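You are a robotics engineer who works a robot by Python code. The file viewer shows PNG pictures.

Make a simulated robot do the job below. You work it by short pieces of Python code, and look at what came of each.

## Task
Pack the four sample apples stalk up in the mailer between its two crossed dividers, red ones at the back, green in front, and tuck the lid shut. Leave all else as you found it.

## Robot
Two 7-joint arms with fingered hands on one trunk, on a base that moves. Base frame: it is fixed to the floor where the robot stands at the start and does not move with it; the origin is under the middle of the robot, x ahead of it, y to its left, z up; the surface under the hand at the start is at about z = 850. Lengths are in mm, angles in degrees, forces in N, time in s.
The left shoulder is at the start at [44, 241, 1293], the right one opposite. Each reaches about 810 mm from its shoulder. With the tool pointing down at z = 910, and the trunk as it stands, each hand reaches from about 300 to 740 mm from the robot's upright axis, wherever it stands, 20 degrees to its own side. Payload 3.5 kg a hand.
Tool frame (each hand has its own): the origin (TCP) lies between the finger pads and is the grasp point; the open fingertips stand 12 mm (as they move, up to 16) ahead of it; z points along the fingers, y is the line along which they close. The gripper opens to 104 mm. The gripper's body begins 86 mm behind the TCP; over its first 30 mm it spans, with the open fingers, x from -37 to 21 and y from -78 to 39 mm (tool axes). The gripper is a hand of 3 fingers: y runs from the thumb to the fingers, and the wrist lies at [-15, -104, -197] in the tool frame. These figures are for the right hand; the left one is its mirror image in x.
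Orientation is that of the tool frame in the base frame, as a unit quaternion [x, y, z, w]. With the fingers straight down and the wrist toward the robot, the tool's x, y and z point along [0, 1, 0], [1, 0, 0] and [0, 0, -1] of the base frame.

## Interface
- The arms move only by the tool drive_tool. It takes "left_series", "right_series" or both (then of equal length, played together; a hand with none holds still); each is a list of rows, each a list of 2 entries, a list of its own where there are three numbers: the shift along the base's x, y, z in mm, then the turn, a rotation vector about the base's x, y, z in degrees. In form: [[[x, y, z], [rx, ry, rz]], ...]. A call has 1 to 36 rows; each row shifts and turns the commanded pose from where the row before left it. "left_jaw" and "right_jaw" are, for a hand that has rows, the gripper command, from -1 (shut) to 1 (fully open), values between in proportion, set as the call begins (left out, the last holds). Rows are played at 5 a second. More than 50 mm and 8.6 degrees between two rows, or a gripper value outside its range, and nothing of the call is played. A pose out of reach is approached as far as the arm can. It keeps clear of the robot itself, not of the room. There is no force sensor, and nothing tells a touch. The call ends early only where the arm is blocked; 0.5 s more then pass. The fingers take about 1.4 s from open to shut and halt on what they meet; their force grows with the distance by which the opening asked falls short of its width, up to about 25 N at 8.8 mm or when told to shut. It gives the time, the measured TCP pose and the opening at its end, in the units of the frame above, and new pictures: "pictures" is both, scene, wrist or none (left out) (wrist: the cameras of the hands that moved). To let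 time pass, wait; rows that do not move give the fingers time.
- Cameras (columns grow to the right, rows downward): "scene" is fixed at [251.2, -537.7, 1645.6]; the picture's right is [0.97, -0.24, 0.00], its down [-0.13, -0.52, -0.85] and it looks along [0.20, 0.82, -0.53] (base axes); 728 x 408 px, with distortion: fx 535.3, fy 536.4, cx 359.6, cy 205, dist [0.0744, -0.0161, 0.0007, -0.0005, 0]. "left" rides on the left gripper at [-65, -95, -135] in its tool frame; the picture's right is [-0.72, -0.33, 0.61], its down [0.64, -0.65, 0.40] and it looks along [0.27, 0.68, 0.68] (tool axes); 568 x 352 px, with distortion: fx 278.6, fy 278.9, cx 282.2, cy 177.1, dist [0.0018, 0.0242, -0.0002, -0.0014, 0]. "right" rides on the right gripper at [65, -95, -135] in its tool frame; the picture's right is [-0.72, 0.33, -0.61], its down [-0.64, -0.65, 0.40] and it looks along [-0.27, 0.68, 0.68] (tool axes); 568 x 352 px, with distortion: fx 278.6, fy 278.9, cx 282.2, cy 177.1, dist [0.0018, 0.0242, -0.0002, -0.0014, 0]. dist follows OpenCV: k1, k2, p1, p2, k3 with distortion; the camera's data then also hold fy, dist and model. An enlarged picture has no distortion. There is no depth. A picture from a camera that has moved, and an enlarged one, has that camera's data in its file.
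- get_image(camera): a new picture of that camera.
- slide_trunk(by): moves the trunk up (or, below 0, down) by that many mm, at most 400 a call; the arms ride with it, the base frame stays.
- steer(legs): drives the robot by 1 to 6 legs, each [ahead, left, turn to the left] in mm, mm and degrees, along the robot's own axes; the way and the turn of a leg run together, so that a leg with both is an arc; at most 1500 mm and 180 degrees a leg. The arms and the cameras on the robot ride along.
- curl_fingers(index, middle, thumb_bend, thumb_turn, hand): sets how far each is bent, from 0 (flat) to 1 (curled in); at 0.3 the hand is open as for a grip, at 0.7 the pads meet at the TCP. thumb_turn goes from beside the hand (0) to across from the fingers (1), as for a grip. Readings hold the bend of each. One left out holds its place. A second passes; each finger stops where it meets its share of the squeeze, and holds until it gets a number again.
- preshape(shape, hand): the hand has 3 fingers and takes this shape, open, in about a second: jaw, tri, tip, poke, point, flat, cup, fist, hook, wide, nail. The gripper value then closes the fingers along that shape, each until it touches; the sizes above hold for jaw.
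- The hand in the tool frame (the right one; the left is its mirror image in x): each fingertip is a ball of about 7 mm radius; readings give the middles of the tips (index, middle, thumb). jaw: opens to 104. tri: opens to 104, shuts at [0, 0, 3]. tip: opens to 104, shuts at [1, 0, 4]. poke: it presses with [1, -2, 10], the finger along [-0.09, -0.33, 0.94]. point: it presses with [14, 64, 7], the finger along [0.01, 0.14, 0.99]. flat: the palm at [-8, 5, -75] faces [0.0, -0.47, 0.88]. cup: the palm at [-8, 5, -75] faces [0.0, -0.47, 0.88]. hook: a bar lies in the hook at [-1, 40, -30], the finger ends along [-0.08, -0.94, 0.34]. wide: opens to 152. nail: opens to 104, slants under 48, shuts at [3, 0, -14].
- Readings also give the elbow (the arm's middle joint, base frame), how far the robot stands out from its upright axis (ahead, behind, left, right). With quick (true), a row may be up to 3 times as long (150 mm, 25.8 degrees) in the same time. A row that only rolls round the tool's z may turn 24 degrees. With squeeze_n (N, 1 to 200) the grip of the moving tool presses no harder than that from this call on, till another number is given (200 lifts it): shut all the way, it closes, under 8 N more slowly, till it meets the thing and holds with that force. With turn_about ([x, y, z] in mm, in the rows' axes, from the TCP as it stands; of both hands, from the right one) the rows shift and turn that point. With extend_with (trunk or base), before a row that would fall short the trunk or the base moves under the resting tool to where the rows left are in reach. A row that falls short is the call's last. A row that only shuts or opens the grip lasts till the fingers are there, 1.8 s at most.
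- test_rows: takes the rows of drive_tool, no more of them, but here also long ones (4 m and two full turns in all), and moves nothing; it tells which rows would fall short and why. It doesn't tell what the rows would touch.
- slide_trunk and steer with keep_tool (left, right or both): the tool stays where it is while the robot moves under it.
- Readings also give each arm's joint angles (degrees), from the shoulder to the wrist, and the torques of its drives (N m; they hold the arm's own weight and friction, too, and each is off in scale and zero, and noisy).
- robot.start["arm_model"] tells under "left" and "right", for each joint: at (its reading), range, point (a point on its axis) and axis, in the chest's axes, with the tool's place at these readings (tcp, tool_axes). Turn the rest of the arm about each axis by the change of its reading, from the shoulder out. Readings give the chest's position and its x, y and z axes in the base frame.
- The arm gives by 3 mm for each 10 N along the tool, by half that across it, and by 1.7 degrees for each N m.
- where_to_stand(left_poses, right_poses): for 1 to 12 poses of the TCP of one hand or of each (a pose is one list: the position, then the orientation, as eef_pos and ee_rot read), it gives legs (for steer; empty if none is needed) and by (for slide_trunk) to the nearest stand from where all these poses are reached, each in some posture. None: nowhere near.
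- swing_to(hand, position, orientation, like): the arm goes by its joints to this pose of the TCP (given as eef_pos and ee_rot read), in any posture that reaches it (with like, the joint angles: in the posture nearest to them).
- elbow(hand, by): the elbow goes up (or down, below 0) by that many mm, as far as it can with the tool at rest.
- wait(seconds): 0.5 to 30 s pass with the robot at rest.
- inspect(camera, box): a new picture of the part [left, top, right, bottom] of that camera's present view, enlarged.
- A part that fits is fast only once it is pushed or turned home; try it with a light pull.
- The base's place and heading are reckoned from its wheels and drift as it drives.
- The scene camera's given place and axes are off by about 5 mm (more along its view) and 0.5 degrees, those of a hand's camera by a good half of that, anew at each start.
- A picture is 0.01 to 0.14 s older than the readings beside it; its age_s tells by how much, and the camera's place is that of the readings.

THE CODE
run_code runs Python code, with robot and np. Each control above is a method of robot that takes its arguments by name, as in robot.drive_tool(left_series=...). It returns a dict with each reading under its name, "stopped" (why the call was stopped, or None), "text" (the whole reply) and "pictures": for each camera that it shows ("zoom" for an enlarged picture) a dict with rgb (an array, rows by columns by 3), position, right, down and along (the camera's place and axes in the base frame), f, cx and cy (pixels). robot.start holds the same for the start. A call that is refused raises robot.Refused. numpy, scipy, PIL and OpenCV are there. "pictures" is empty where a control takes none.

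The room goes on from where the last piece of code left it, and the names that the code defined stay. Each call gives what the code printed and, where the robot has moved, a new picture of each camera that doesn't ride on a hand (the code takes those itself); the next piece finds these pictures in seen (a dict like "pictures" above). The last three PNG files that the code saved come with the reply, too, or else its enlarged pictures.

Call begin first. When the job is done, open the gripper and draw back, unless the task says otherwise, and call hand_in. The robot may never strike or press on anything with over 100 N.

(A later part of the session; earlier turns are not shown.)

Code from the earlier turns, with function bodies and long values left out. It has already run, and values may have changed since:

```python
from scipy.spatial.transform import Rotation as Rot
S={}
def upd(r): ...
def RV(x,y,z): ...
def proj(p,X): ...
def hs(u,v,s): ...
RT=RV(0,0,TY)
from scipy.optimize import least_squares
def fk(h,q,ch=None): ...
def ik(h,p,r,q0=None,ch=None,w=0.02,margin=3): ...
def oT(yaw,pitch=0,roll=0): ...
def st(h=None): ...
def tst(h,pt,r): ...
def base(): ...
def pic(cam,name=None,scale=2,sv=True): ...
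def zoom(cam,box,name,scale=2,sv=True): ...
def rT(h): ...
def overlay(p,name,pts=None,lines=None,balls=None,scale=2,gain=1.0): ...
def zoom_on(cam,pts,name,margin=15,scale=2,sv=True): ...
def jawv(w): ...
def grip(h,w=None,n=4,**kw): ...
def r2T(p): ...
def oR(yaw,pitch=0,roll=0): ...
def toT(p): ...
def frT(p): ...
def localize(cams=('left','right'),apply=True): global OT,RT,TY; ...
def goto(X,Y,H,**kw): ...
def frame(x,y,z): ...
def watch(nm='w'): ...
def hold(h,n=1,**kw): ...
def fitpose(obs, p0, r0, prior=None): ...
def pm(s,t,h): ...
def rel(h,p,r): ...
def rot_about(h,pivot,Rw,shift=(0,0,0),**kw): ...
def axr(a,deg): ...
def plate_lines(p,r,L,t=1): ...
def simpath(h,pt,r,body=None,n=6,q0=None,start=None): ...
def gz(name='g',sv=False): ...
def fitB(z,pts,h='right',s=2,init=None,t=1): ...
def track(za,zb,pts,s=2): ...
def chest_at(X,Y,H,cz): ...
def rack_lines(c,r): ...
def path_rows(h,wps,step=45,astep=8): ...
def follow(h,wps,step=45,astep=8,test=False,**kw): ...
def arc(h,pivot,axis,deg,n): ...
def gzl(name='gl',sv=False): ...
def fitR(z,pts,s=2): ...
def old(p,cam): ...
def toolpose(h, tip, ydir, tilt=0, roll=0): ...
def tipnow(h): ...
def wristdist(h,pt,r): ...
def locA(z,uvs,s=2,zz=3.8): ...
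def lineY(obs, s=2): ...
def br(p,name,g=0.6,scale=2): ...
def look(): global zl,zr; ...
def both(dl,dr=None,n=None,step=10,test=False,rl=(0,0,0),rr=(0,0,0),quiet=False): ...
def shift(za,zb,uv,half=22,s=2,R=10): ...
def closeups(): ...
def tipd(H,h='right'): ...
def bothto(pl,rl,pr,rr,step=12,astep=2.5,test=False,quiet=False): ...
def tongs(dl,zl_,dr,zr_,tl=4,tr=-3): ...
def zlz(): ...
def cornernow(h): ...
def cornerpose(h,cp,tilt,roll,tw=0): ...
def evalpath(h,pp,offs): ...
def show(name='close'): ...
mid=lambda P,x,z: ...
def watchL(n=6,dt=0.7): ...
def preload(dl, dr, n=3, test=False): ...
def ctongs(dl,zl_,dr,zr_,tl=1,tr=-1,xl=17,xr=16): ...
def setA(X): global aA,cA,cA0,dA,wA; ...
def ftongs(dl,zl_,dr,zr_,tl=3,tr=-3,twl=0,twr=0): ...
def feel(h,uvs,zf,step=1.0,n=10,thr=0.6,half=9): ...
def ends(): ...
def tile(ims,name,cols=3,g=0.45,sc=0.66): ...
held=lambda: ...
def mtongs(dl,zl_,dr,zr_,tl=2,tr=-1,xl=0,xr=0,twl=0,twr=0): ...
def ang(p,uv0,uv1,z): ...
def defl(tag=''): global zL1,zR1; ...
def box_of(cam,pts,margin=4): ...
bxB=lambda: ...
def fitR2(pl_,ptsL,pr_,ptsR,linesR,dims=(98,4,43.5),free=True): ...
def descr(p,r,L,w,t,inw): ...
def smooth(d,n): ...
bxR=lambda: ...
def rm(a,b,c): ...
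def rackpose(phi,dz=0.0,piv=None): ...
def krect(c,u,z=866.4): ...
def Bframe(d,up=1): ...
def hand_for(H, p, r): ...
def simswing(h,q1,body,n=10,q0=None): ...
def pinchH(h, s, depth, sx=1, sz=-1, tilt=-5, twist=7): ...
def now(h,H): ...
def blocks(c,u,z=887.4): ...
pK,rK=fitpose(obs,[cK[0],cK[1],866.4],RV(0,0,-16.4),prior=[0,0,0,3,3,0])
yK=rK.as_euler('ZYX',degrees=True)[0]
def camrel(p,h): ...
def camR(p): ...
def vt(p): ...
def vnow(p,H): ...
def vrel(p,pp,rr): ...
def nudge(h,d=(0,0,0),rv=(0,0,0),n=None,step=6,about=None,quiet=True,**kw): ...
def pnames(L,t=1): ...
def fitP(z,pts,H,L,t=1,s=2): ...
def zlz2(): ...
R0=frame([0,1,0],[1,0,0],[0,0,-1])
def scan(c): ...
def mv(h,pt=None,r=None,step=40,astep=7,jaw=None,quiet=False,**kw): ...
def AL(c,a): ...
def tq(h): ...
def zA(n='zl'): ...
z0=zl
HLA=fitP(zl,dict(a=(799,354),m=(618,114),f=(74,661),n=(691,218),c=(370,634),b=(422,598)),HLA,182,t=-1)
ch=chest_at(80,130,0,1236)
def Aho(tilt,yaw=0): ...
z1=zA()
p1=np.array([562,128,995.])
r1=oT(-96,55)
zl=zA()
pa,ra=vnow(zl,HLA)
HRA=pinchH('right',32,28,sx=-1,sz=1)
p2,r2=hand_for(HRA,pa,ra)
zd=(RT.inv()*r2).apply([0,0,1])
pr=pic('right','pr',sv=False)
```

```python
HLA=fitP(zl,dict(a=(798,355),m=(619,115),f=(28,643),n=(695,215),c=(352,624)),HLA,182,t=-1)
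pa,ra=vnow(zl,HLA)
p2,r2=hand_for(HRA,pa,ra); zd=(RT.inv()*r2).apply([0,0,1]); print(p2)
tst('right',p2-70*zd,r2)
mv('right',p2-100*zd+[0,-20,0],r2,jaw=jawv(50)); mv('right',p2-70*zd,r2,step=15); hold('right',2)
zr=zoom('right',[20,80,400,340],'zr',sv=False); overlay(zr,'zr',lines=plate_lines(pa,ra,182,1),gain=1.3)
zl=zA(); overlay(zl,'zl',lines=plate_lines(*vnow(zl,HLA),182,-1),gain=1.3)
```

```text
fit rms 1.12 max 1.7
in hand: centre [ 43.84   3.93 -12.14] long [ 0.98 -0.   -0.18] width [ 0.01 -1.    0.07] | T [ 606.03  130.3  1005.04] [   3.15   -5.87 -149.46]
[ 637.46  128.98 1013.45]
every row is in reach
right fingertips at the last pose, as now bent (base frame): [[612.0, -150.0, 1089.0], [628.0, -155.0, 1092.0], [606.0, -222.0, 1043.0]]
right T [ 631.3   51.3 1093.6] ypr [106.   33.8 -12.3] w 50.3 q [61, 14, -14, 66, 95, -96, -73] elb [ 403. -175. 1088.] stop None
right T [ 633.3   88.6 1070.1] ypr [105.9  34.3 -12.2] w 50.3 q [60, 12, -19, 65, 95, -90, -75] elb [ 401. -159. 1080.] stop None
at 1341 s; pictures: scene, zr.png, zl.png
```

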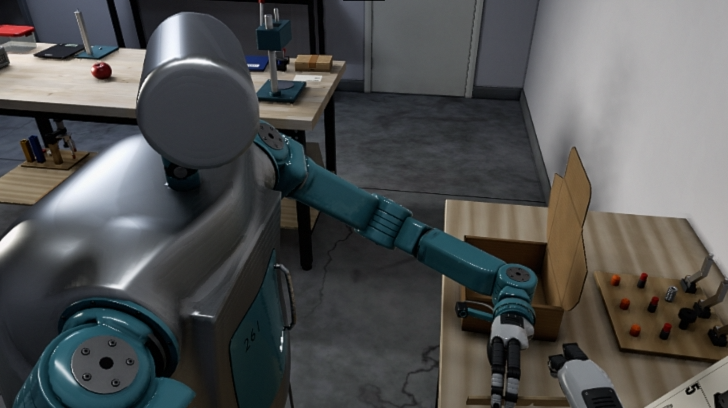

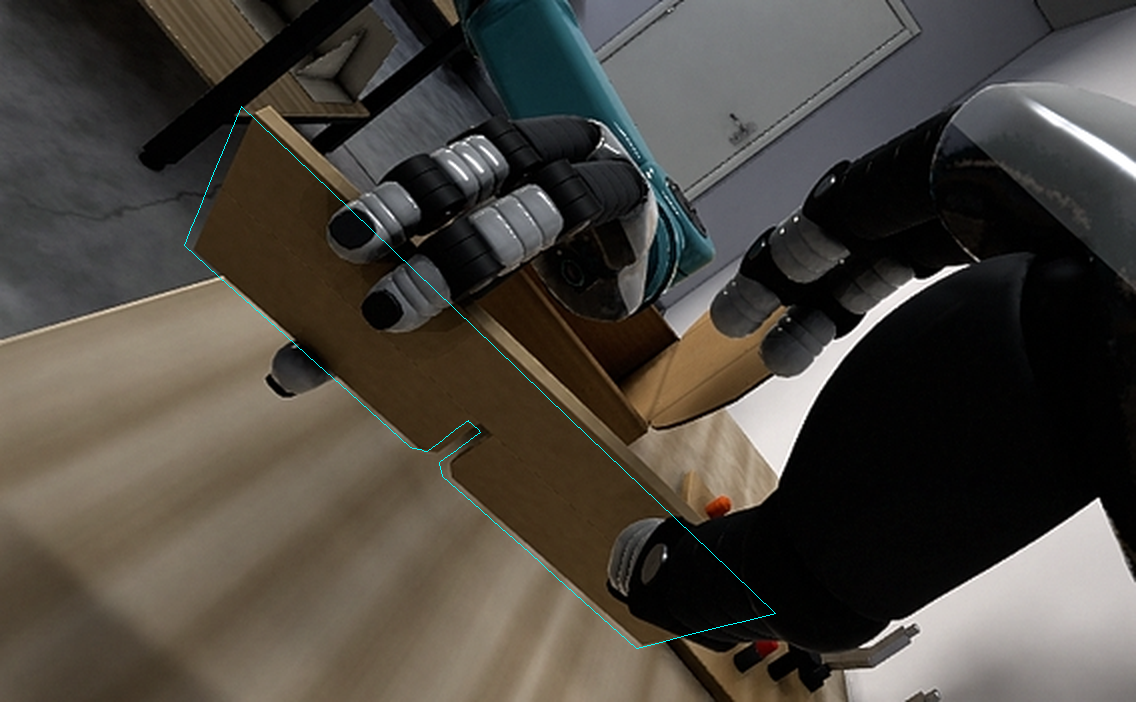

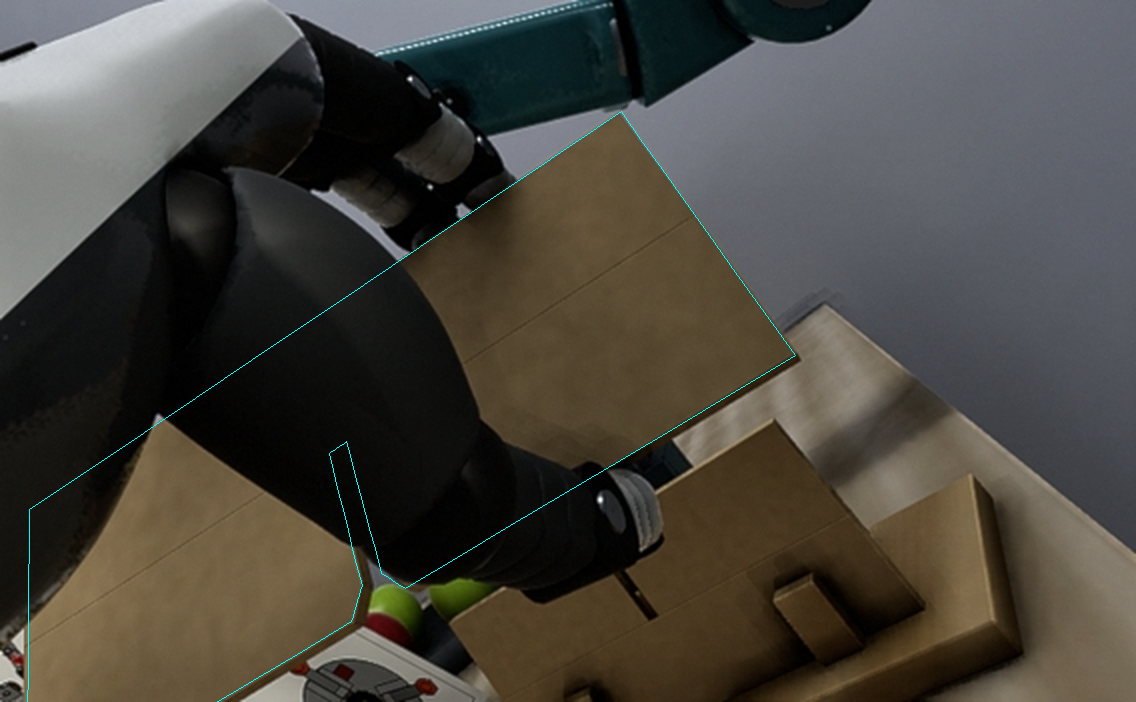

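```python
N1=pnames(182,1)
pa2,ra2=fitpose([(zr,N1[k],uv,2) for k,uv in dict(m=(255,113),a=(195,252),b=(421,449),c=(452,479),k=(478,425),d=(490,436),e=(643,647)).items()],pa,ra,prior=[0.2,0.2,0.2,0.5,0.5,0.5])
print(ra.inv().apply(pa2-pa),(ra.inv()*ra2).as_rotvec(degrees=True))
HRA=pinchH('right',30,28,sx=-1,sz=1,tilt=-6,twist=5)
def vgo(h,pz,pt,r,step=10):
    t_,r_=vt(pz); rv=(RT.inv()*r*r_.inv()).as_rotvec(degrees=True); nudge(h,np.array(pt)-t_,rv=rv,step=step)
p2,r2=hand_for(HRA,pa2,ra2)
vgo('right',zr,p2,r2,step=10); grip('right',16,n=3)
zr=zoom('right',[20,80,400,340],'zr',sv=False); overlay(zr,'zr',lines=plate_lines(pa2,ra2,182,1),gain=1.3)
t_,r_=vt(zr); print(ra2.inv().apply(t_+r_.apply(S['right_fingertips'])-pa2))
zl=zA(); overlay(zl,'zl',lines=plate_lines(*vnow(zl,HLA),182,-1),gain=1.3)
```

```text
fit rms 0.38 max 0.8
[ 2.68 -1.48  0.44] [ 0.05 -0.17 -0.28]
right w 16.8 [[6.0, 14.5, 3.1], [-11.0, 14.8, 4.4], [-0.5, -16.2, 3.1]] [0.65, 0.64, 0.64, 1.0] None
[[ 23.98 -13.69  -4.53]
 [ 40.9  -15.57  -3.49]
 [ 33.11  16.19  -1.54]]
at 1344 s; pictures: scene, zr.png, zl.png
```

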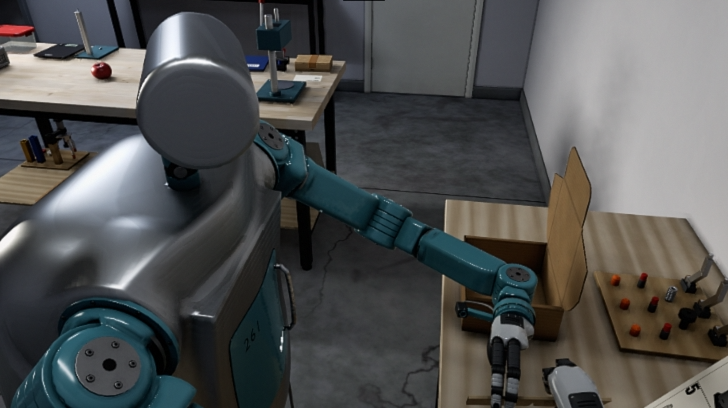

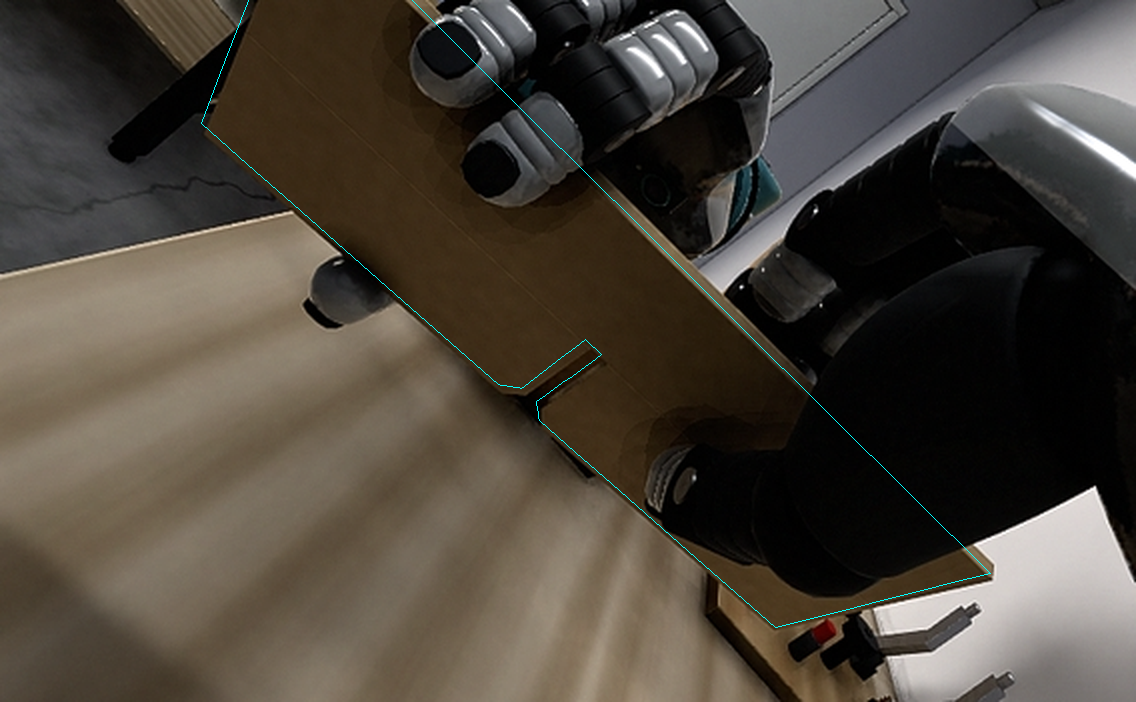

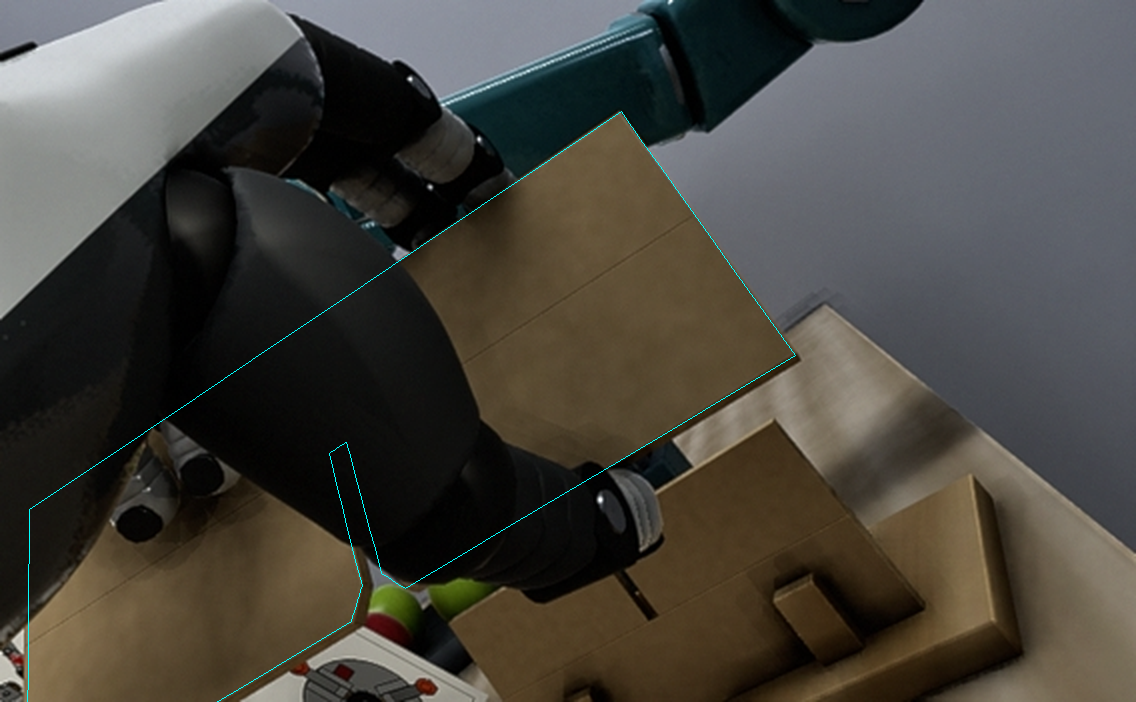

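```python
grip('right',None,n=4,squeeze_n=8)
z0=zoom('right',[20,80,400,340],'z0',sv=False); br(z0,'z0')
grip('left',102,n=4)
nudge('left',rT('left').apply([0,0,-35]),step=10); hold('right',1); print(S['right_fingertips'])
zr=zoom('right',[20,80,400,340],'zr',sv=False); br(zr,'zr')
zl=zA(); br(zl,'zl')
```

```text
right w 1.0 [[5.4, 7.7, 3.5], [-11.4, 6.7, 3.7], [0.4, -8.1, 2.6]] [0.7, 0.7, 0.69, 1.0] None
left w 100.7 [[-5.9, 57.7, 2.9], [11.1, 58.2, 4.7], [-0.6, -58.7, 1.9]] [0.31, 0.31, 0.32, 0.97] None
[[5.4, 7.7, 3.5], [-10.3, 4.6, 3.4], [0.0, -8.2, 2.6]]
at 1350 s; pictures: scene, z0.png, zr.png, zl.png
```

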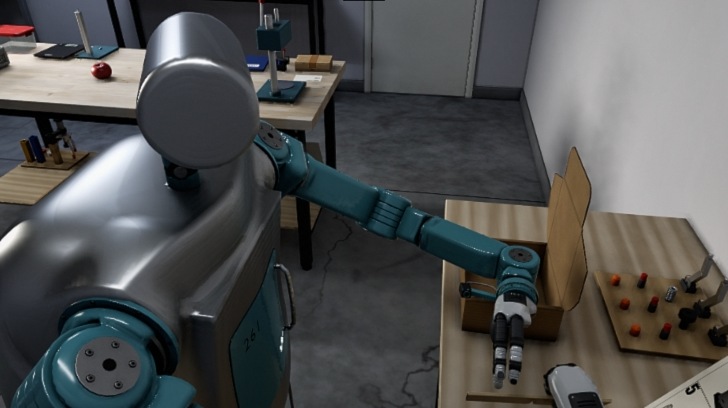

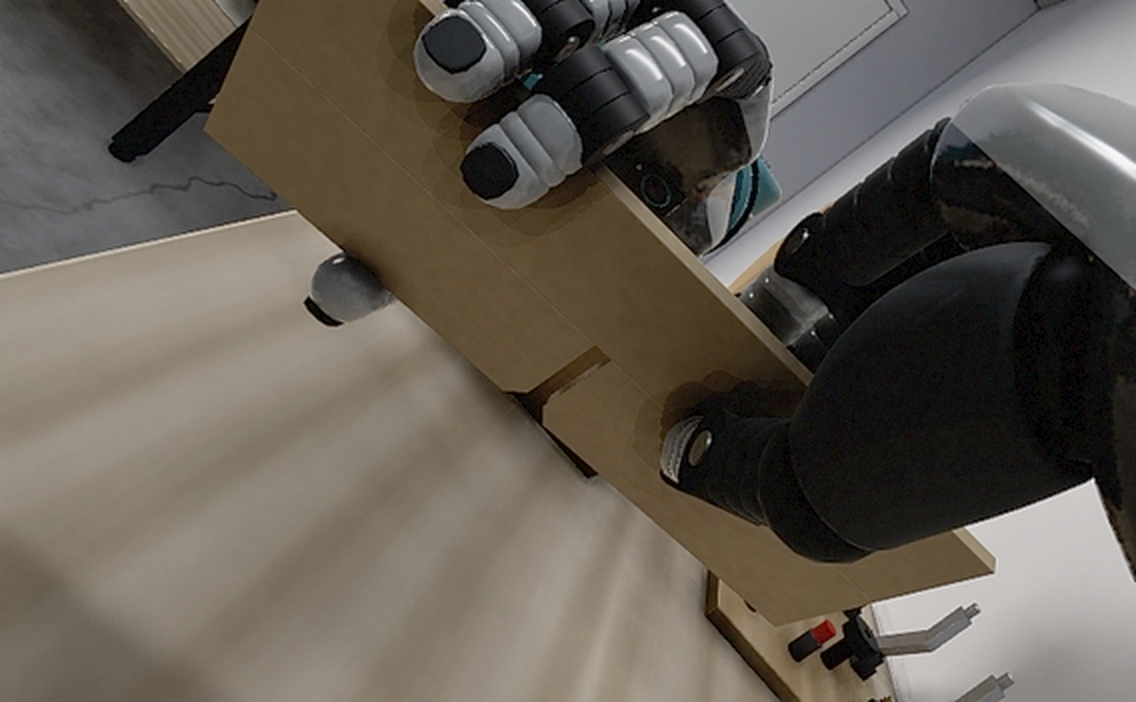

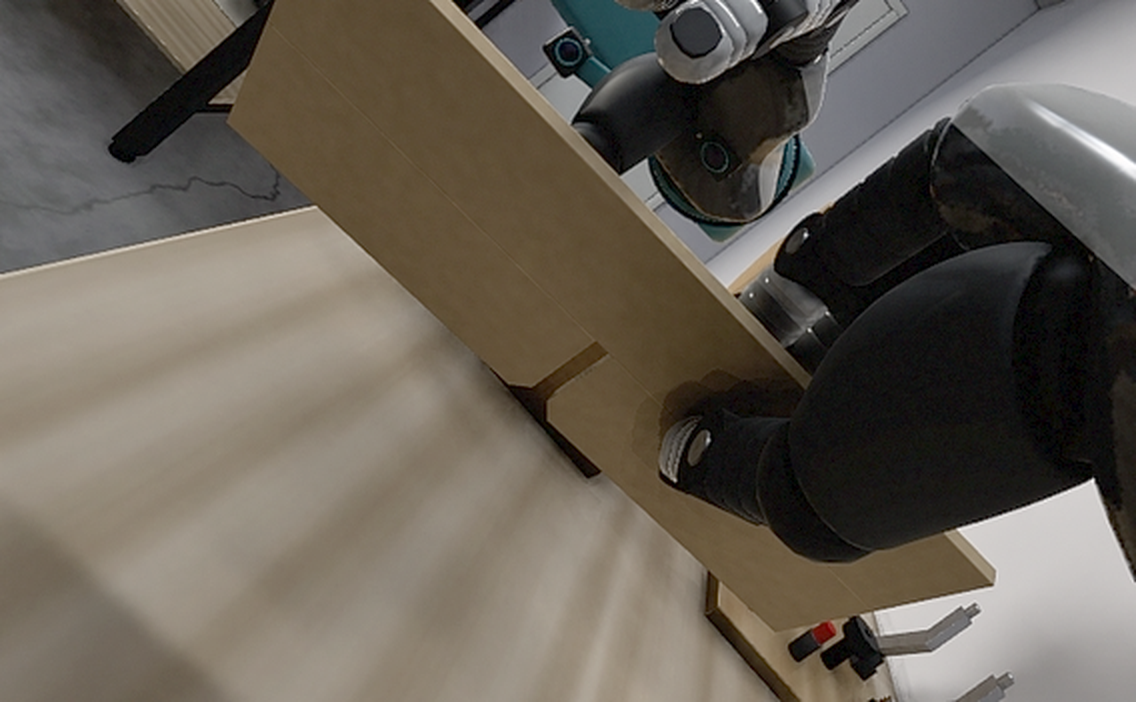

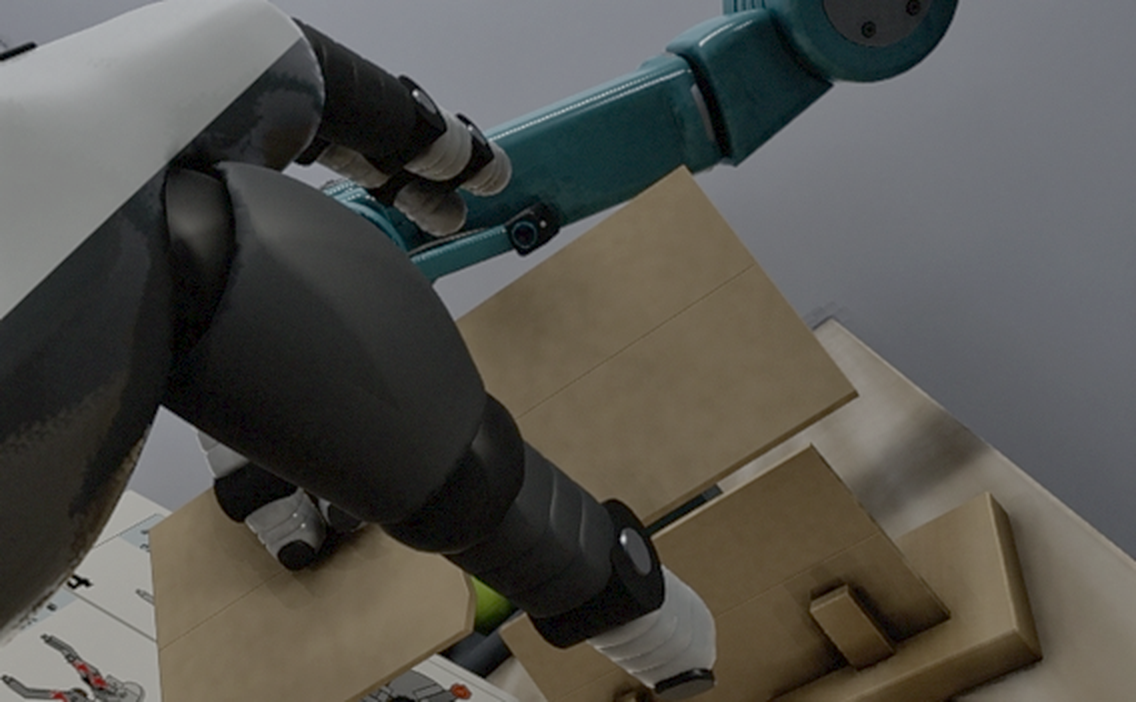

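```python
HRA=fitP(zr,dict(a=(228,122),b=(507,385),c=(548,420),k=(595,341),d=(608,354),e=(777,631),g=(991,585)),HRA,182,t=1)
nudge('left',[-20,35,50],step=20)
tst('left',[530,300,1110],oT(-50,20)); mv('left',[530,300,1110],oT(-50,20))
def Adown(d): x=RV(0,0,d).apply([1.,0,0]); z=np.array([0,0,-1.]); return frame(x,np.cross(z,x),z)
pBr=pK+rK.apply([1,24.5,34]); print(pBr)
p3,r3=hand_for(HRA,[pBr[0],pBr[1]+40,1000],Adown(yK-90))
bodyA=np.array([HRA[0]+HRA[1].apply([a,0,b]) for a in(-91,91) for b in (-34,34)])
simpath('right',p3,r3,body=bodyA,n=8); tst('right',p3,r3)
```

```text
fit rms 0.56 max 1.0
in hand: centre [29.29  4.23  7.2 ] long [-0.99 -0.12  0.  ] width [ 0.01 -0.08  1.  ] | T [ 610.13  134.28 1006.09] [   1.98   -5.06 -148.34]
every row is in reach
left fingertips at the last pose, as now bent (base frame): [[613.0, -10.0, 1126.0], [629.0, -6.0, 1125.0], [589.0, 97.0, 1087.0]]
left T [ 530.2  299.5 1108.8] ypr [-49.7  20.    0. ] w 100.7 q [77, 70, -64, 129, 82, -44, 10] elb [ 261.  651. 1207.] stop None
[616.22  -2.28 896.76]
[48, 11, -19, 77, 84, -76, -63] 0.0 elb [ 366. -151. 1033.] wr [ 621.  -80. 1122.] body [513.  93. 978.] [ 699.  161. 1040.]
[42, 13, -18, 90, 72, -71, -45] 0.0 elb [ 341. -164. 1012.] wr [ 581.  -83. 1131.] body [517.  66. 975.] [ 693.  169. 1044.]
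[37, 13, -17, 101, 57, -70, -27] 0.0 elb [ 322. -167.  998.] wr [ 546.  -78. 1141.] body [528.  40. 970.] [ 683.  175. 1048.]
[34, 12, -17, 109, 42, -74, -11] 0.0 elb [ 310. -159.  988.] wr [ 516.  -67. 1153.] body [545.  16. 967.] [ 669.  176. 1050.]
[34, 11, -19, 115, 27, -81, 4] 0.0 elb [ 308. -153.  985.] wr [ 495.  -49. 1165.] body [566.  -5. 965.] [ 652.  172. 1049.]
[34, 8, -22, 117, 14, -89, 15] 0.0 elb [ 311. -139.  985.] wr [ 483.  -28. 1177.] body [590. -23. 964.] [ 633.  163. 1047.]
[37, 8, -26, 117, 4, -99, 27] 0.0 elb [ 324. -136.  994.] wr [ 479.   -6. 1187.] body [608. -38. 964.] [ 620.  147. 1041.]
[38, 1, -25, 114, -10, -108, 29] 0.0 elb [327. -98. 994.] wr [ 486.   16. 1195.] body [591. -50. 966.] [ 641.  125. 1034.]
every row is in reach
right fingertips at the last pose, as now bent (base frame): [[563.0, -250.0, 1002.0], [552.0, -263.0, 1002.0], [548.0, -245.0, 1002.0]]
at 1354 s; pictures: scene
```

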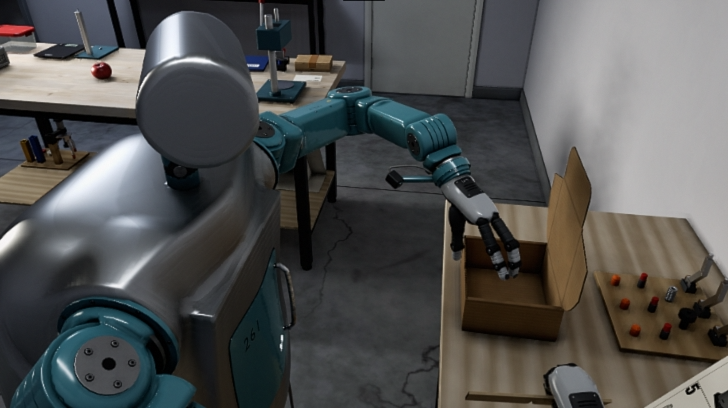

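```python
nudge('right',[-10,-30,10],step=10)
upd(robot.elbow(hand='right',by=80)); st('right')
tst('right',p3,r3); mv('right',p3,r3,step=15,astep=5)
p3,r3=hand_for(HRA,[pBr[0],pBr[1],pBr[2]+68+20],Adown(yK-90))
mv('right',p3,r3,step=10); hold('right',2)
zr=zoom('right',[20,80,400,340],'zr',sv=False); overlay(zr,'zr',lines=plate_lines(*vnow(zr,HRA),182,1)+plate_lines(pBr,Bframe(yK),162,-1),gain=1.3)
zl=zoom_on('left',[pBr+[a,b,c] for a in (-90,90) for b in (-90,90) for c in (-34,110)],'zl'); overlay(zl,'zl',lines=plate_lines(*vnow(zr,HRA),182,1)+plate_lines(pBr,Bframe(yK),162,1),gain=1.3)
```

```text
right T [ 627.5  102.3 1024.3] ypr [103.5  35.5 -10.6] w 0.5 q [73, 29, -69, 65, 139, -63, -90] elb [ 407. -227. 1136.] stop None
every row is in reach
right fingertips at the last pose, as now bent (base frame): [[565.0, -249.0, 1005.0], [553.0, -263.0, 1005.0], [549.0, -246.0, 1005.0]]
right T [ 607.5    8.8 1009. ] ypr [-9.   4.8 -0.6] w 1.1 q [82, 34, -82, 114, 38, -93, 85] elb [ 407. -252. 1177.] stop None
right T [607.8 -30.  991. ] ypr [-9.   4.8 -0.5] w 1.1 q [80, 42, -82, 116, 36, -88, 82] elb [ 381. -286. 1171.] stop None
at 1364 s; pictures: scene, zr.png, zl.png
```

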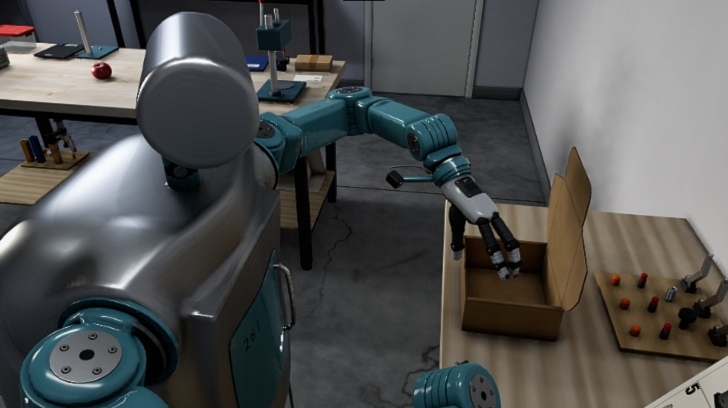

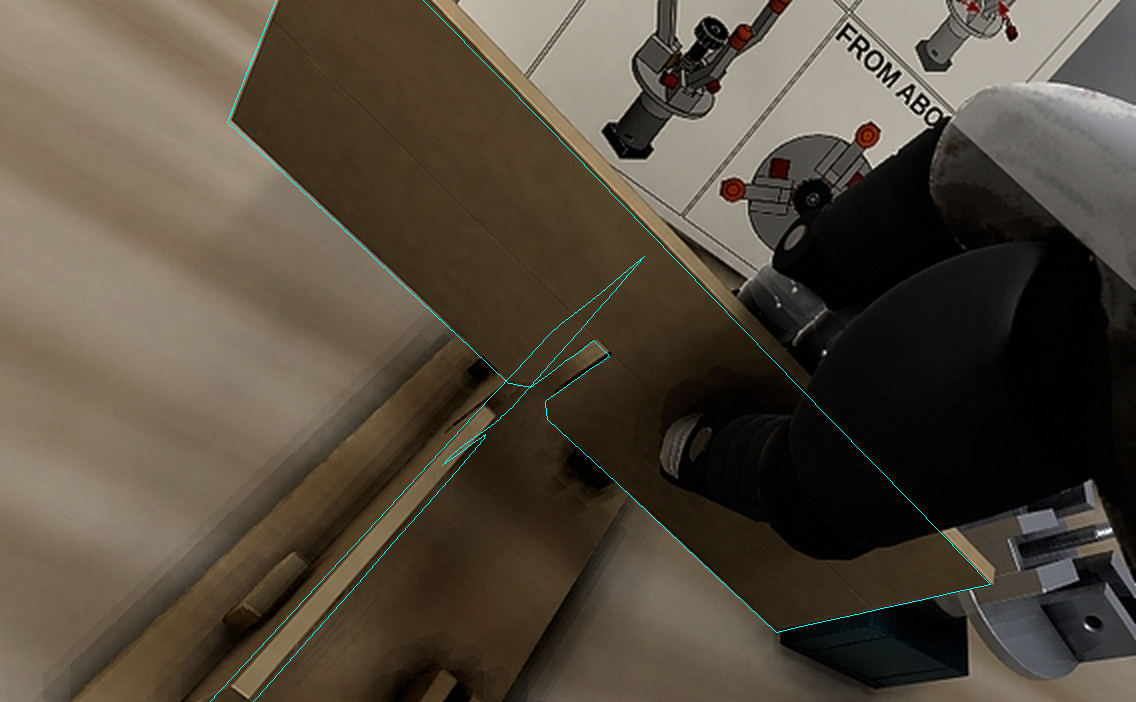

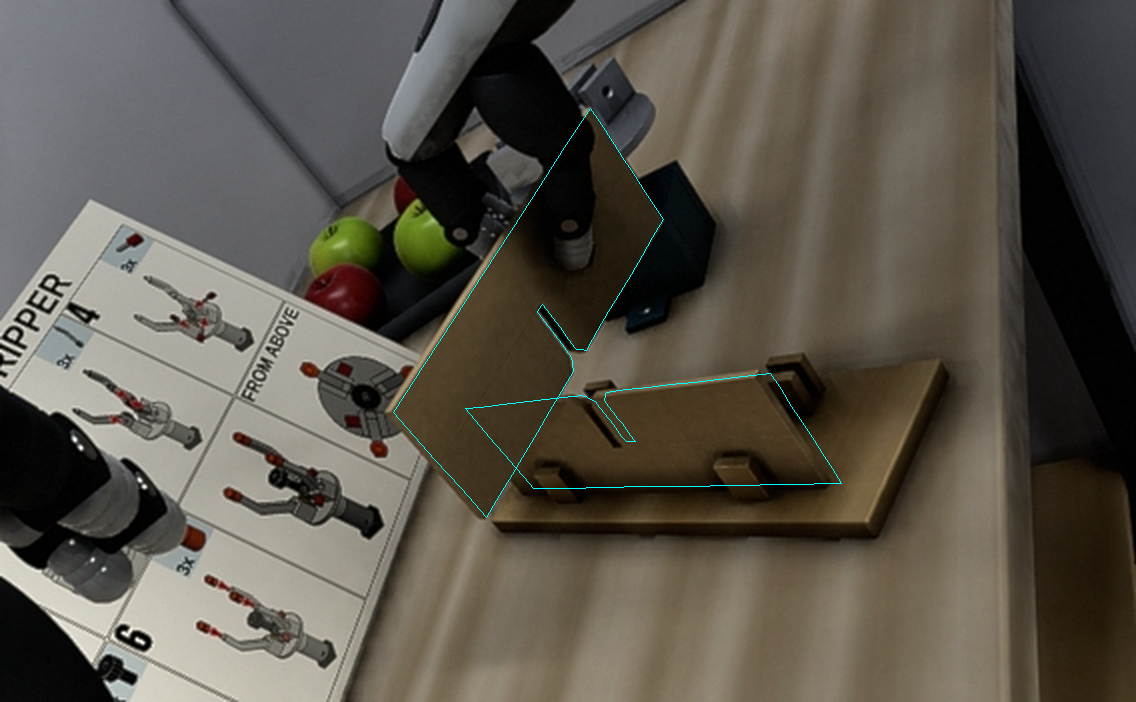

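```python
zl=zoom_on('left',[pBr+Bframe(yK).apply([a,0,c]) for a in (-80,90) for c in (-34,70)],'zl'); br(zl,'zl')
zr2=zoom('right',[70,170,280,352],'zr2',sv=False); br(zr2,'zr2')
```

```text
at 1364 s; pictures: zl.png, zr2.png
```

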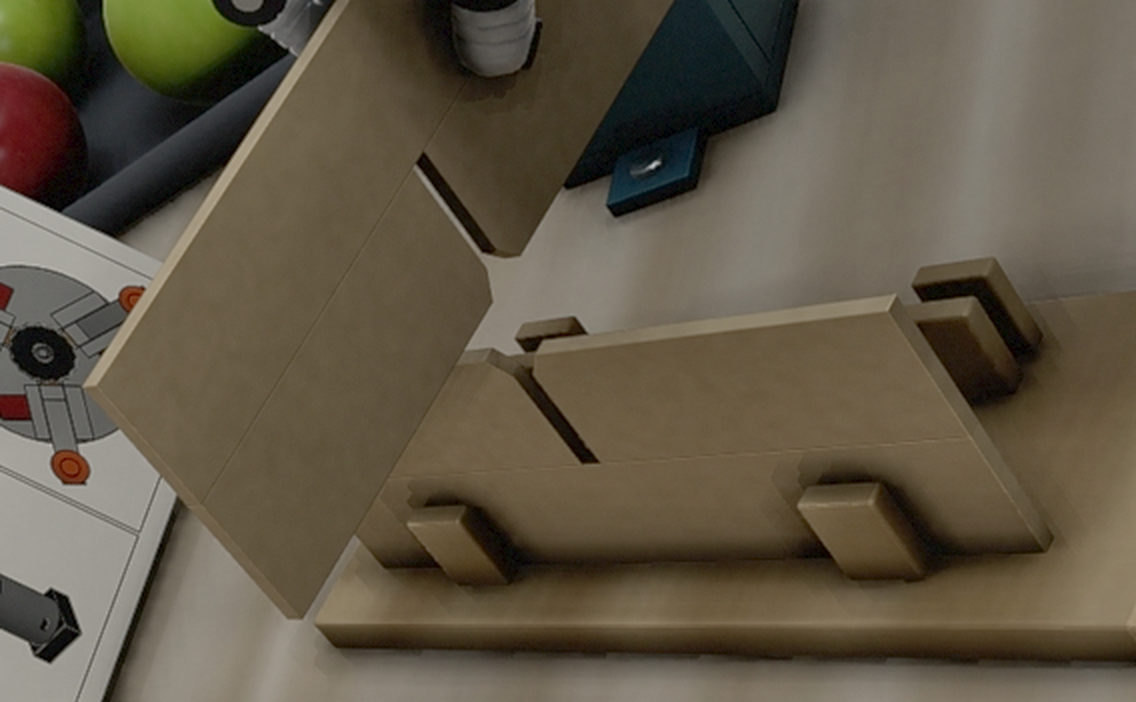

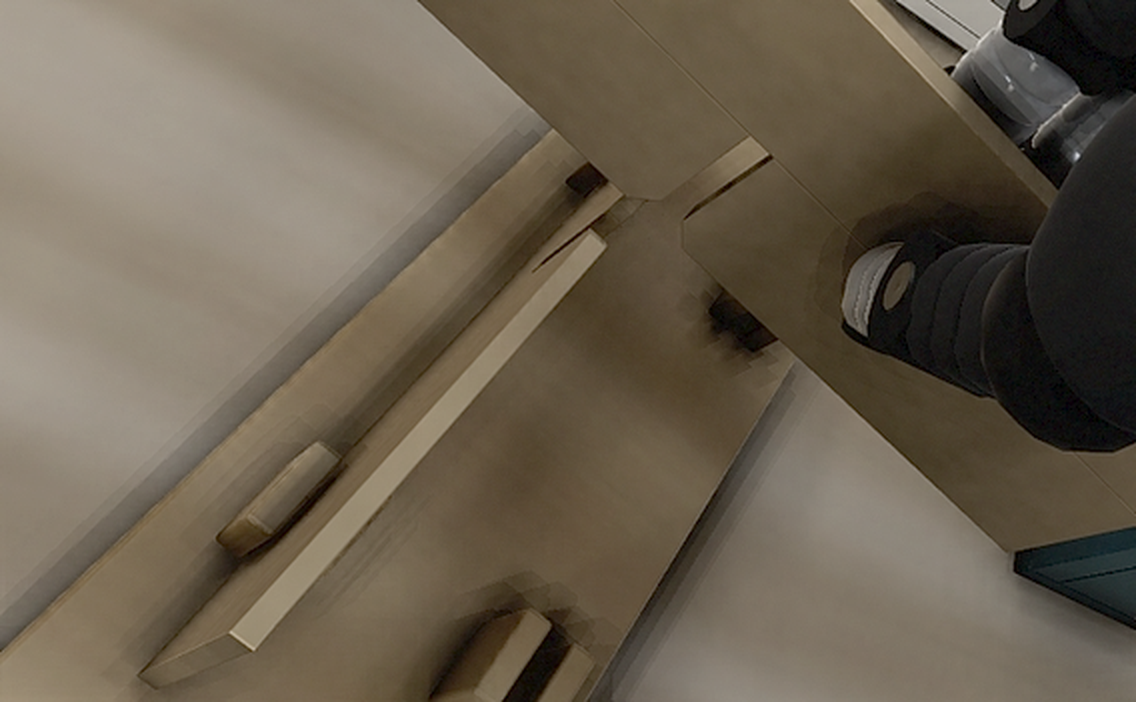

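```python
oB=[(zl,pm(-81,1,34),(890,310)),(zl,pm(-81,-1,34),(896,294)),(zl,pm(-81,1,-34),(1046,551)),(zl,pm(81,1,-34),(384,567)),(zl,pm(-6.5,1,34),(536,354)),(zl,pm(-2.4,1,0),(600,462)),(zl,pm(2.4,1,0),(581,463)),(zl,pm(-81,1,0),(972,437)),
 (zr2,pm(-81,1,34),(230,633)),(zr2,pm(-81,-1,34),(254,651)),(zr2,pm(-81,1,-34),(139,677)),(zr2,pm(-81,-1,-34),(157,688)),(zr2,pm(-6.5,1,34),(589,229)),(zr2,pm(-6.5,-1,34),(606,246)),(zr2,pm(-2.4,1,0),(533,271))]
oA=[(zl,N1[k],uv) for k,uv in dict(m=(97,388),a=(302,618),b=(493,301),k=(415,165),d=(424,151),c=(521,255),n=(204,503)).items()]+[(zr,N1[k],uv) for k,uv in dict(a=(230,122),b=(507,384),c=(548,420),k=(595,341),d=(608,354),e=(777,631),g=(991,585)).items()]
pa,ra=vnow(zr,HRA)
def jf(x,show=False):
    res=[]
    for obs,p0,r0,xx in ((oB,pBr,Bframe(yK),x[:6]),(oA,pa,ra,x[6:12])):
        R_=Rot.from_rotvec(xx[3:],degrees=True)*r0
        for z,m_,uv in obs:
            off=x[12:15] if z['cam']=='left' else 0
            res.append(proj(z,p0+xx[:3]+R_.apply(m_)+off)[0]-hs(*uv,2))
    return np.concatenate(res+[0.2*x[12:15]])
s_=least_squares(jf,np.zeros(15)); x=s_.x; print(np.std(s_.fun),np.abs(s_.fun).max(),x.round(2))
pB2,rB2=pBr+x[:3],Rot.from_rotvec(x[3:6],degrees=True)*Bframe(yK)
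pa2,ra2=pa+x[6:9],Rot.from_rotvec(x[9:12],degrees=True)*ra
print('B',pB2,rB2.as_euler('ZYX',degrees=True)); print('A mouth in B',rB2.inv().apply(pa2+ra2.apply([0,0,34])-pB2),'A axes in B',(rB2.inv()*ra2).as_matrix())
HRA=vrel(zr,pa2,ra2)
```

```text
0.7393129720914187 1.7050883445980958 [ 6.85  0.38  0.38  0.11  0.08  0.7   0.14 -0.24  0.18  0.35 -0.12  0.08
 -2.47  3.86  2.01]
B [623.07  -1.9  897.15] [-15.1    0.11   0.09]
A mouth in B [-5.92 -3.71 52.01] A axes in B [[-0.01 -1.    0.  ]
 [-1.    0.01  0.01]
 [-0.01 -0.   -1.  ]]
at 1364 s; pictures: none, as the robot has not moved
```

```python
nudge('right',rB2.apply([5.9,3.7,0]),n=2); nudge('right',[0,0,-14],step=4); hold('right',2)
zr=zoom('right',[20,80,400,340],'zr',sv=False); p_,r_=vnow(zr,HRA); print('A mouth in B',rB2.inv().apply(p_+r_.apply([0,0,34])-pB2))
ZS=[pB2+rB2.apply([a,0,c]) for a in (-40,40) for c in (-10,70)]
zl=zoom_on('left',ZS,'zl'); br(zl,'zl')
zr2=zoom('right',[130,170,260,270],'zr2',sv=False); br(zr2,'zr2')
```

```text
A mouth in B [-0.57 -1.   38.63]
at 1366 s; pictures: scene, zl.png, zr2.png
```

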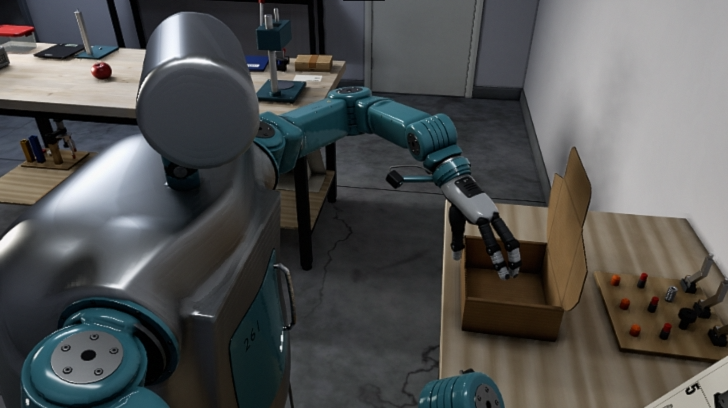

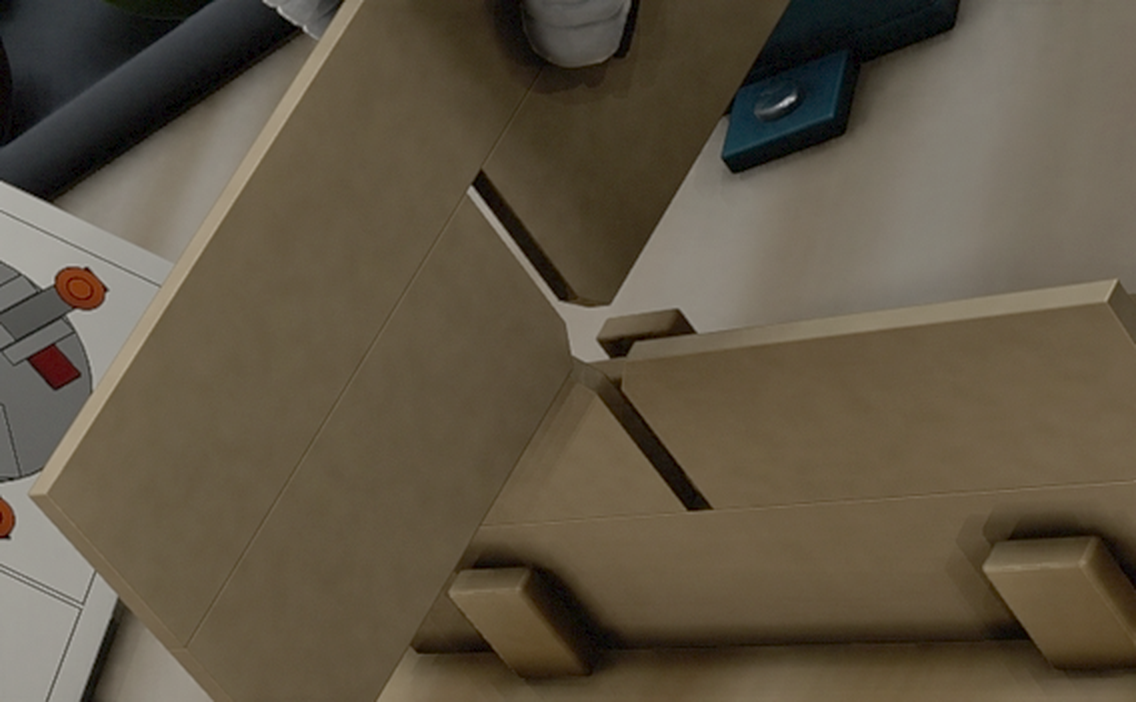

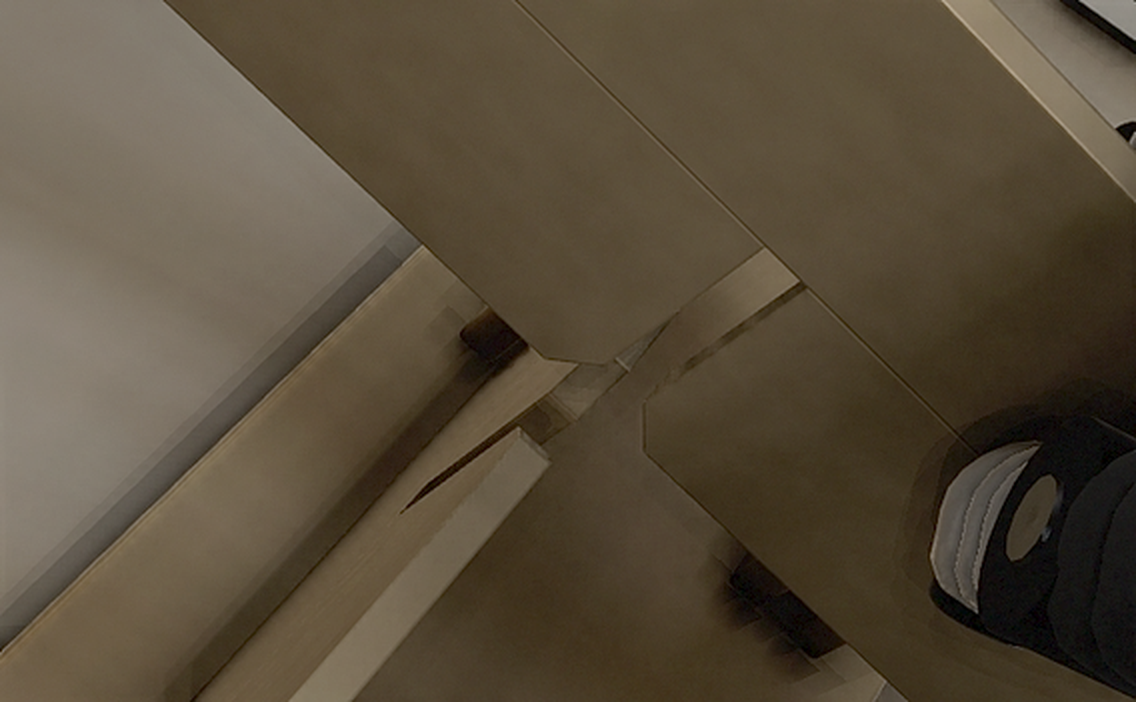

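```python
def zR(n='zr'): return zoom('right',[20,80,400,340],n,sv=False)
def stepA(d,n=2):
    global zr
    nudge('right',d,n=n); hold('right',1)
    zr=zR(); p_,r_=vnow(zr,HRA); m_=rB2.inv().apply(p_+r_.apply([0,0,34])-pB2); sh=[shift(z0,zr,uv,half=14) for uv in ((240,118),(985,580),(775,622))]
    print('mouth',m_.round(1),[s.tolist() for s in sh],tq('right')[[0,3]]); return m_,sh
z0=zr
stepA(rB2.apply([0.6,1.0,-2]))
for i in range(3):
    m_,sh=stepA([0,0,-5])
    if max(np.abs(s[:2]).max() for s in sh)>2.5: break
zl=zoom_on('left',ZS,'zl'); br(zl,'zl')
zr2=zoom('right',[130,170,260,270],'zr2',sv=False); br(zr2,'zr2')
```

```text
mouth [-0.4  0.3 36.2] [[1.29, 0.61, 0.99], [4.93, 5.11, 0.87], [0.25, -0.08, 0.99]] [12.76  0.52]
mouth [ 0.4  0.9 31.8] [[1.3, 0.64, 0.98], [-5.93, -6.1, 0.67], [0.31, -0.16, 0.96]] [13.01  0.65]
at 1368 s; pictures: scene, zl.png, zr2.png
```

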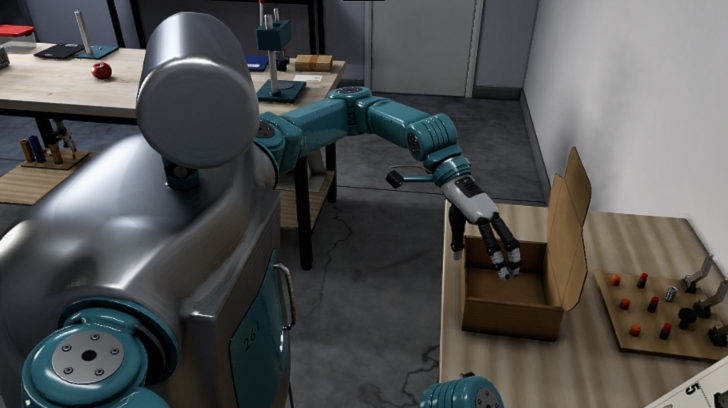

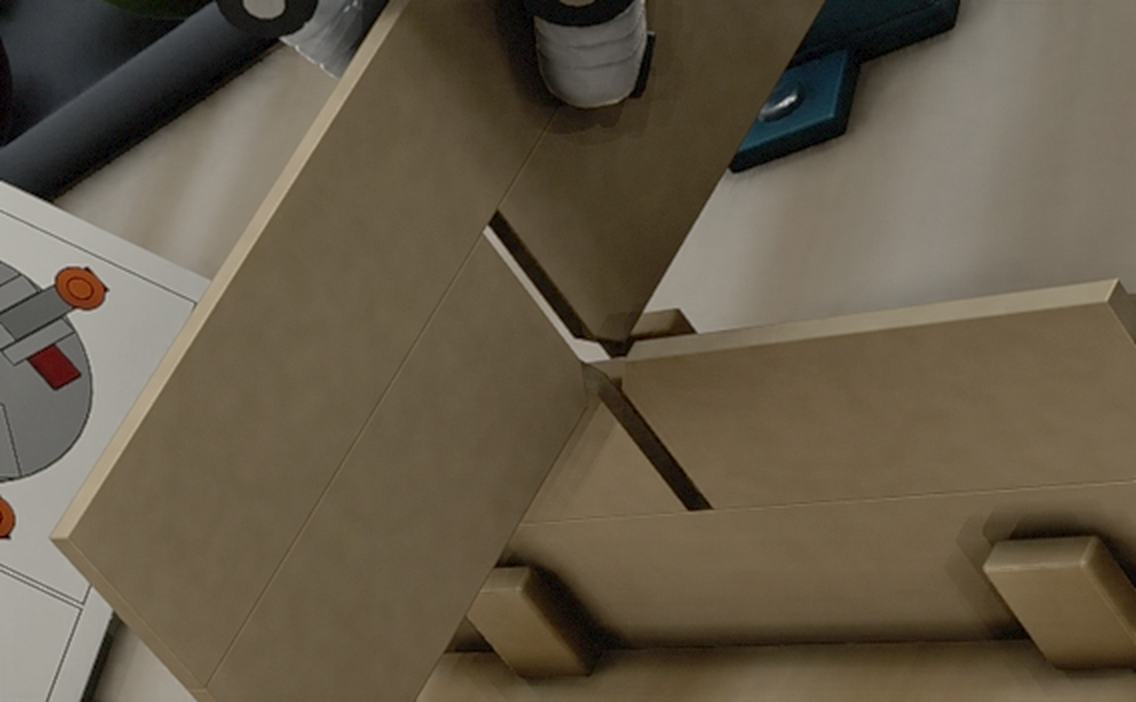

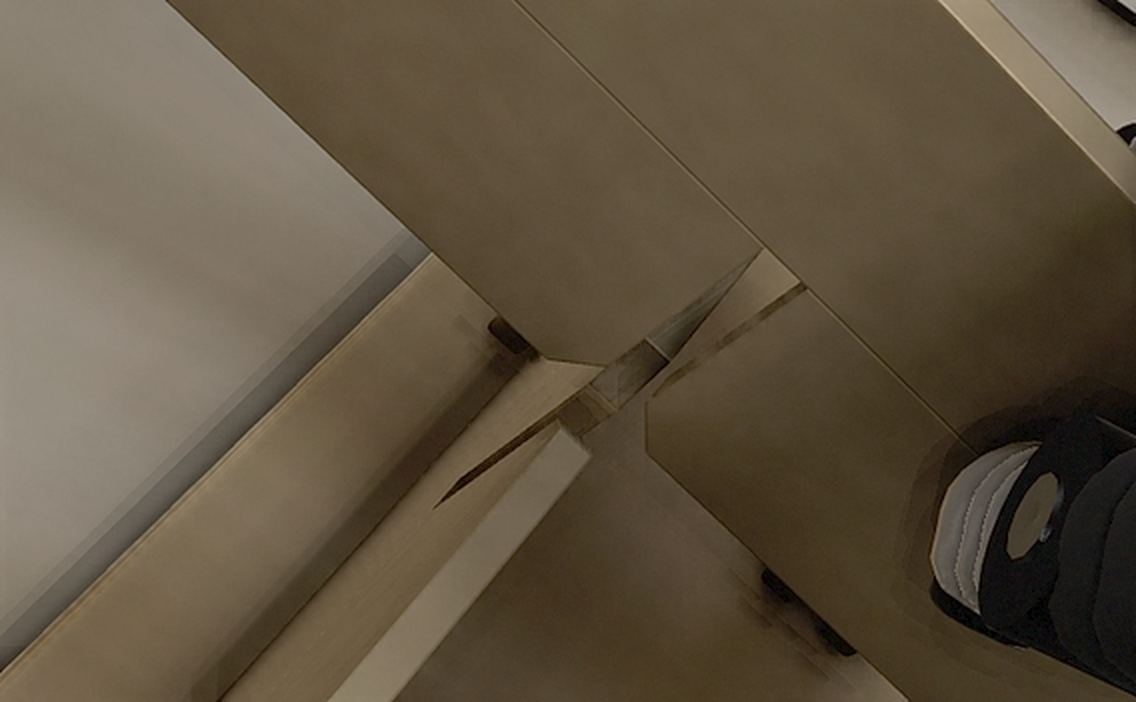

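```python
def stepA(d,n=2):
    global zr
    nudge('right',d,n=n); hold('right',1)
    zr=zR(); p_,r_=vnow(zr,HRA); m_=rB2.inv().apply(p_+r_.apply([0,0,34])-pB2); sh=[shift(z0,zr,uv,half=14) for uv in ((240,118),(775,622))]
    print('mouth',m_.round(1),[s.tolist() for s in sh],tq('right')[[0,3]]); return m_,sh
z0=zr; last=31.8
for i in range(5):
    m_,sh=stepA([0,0,-4])
    if max(np.abs(s[:2]).max() for s in sh)>3 or last-m_[2]<1.8: break
    last=m_[2]
zl=zoom_on('left',ZS,'zl'); br(zl,'zl'); br(zr,'zr')
```

```text
mouth [ 1.3  1.3 27.8] [[-10.0, -1.32, 0.97], [-1.87, -4.24, 0.99]] [12.44  0.61]
at 1369 s; pictures: scene, zl.png, zr.png
```

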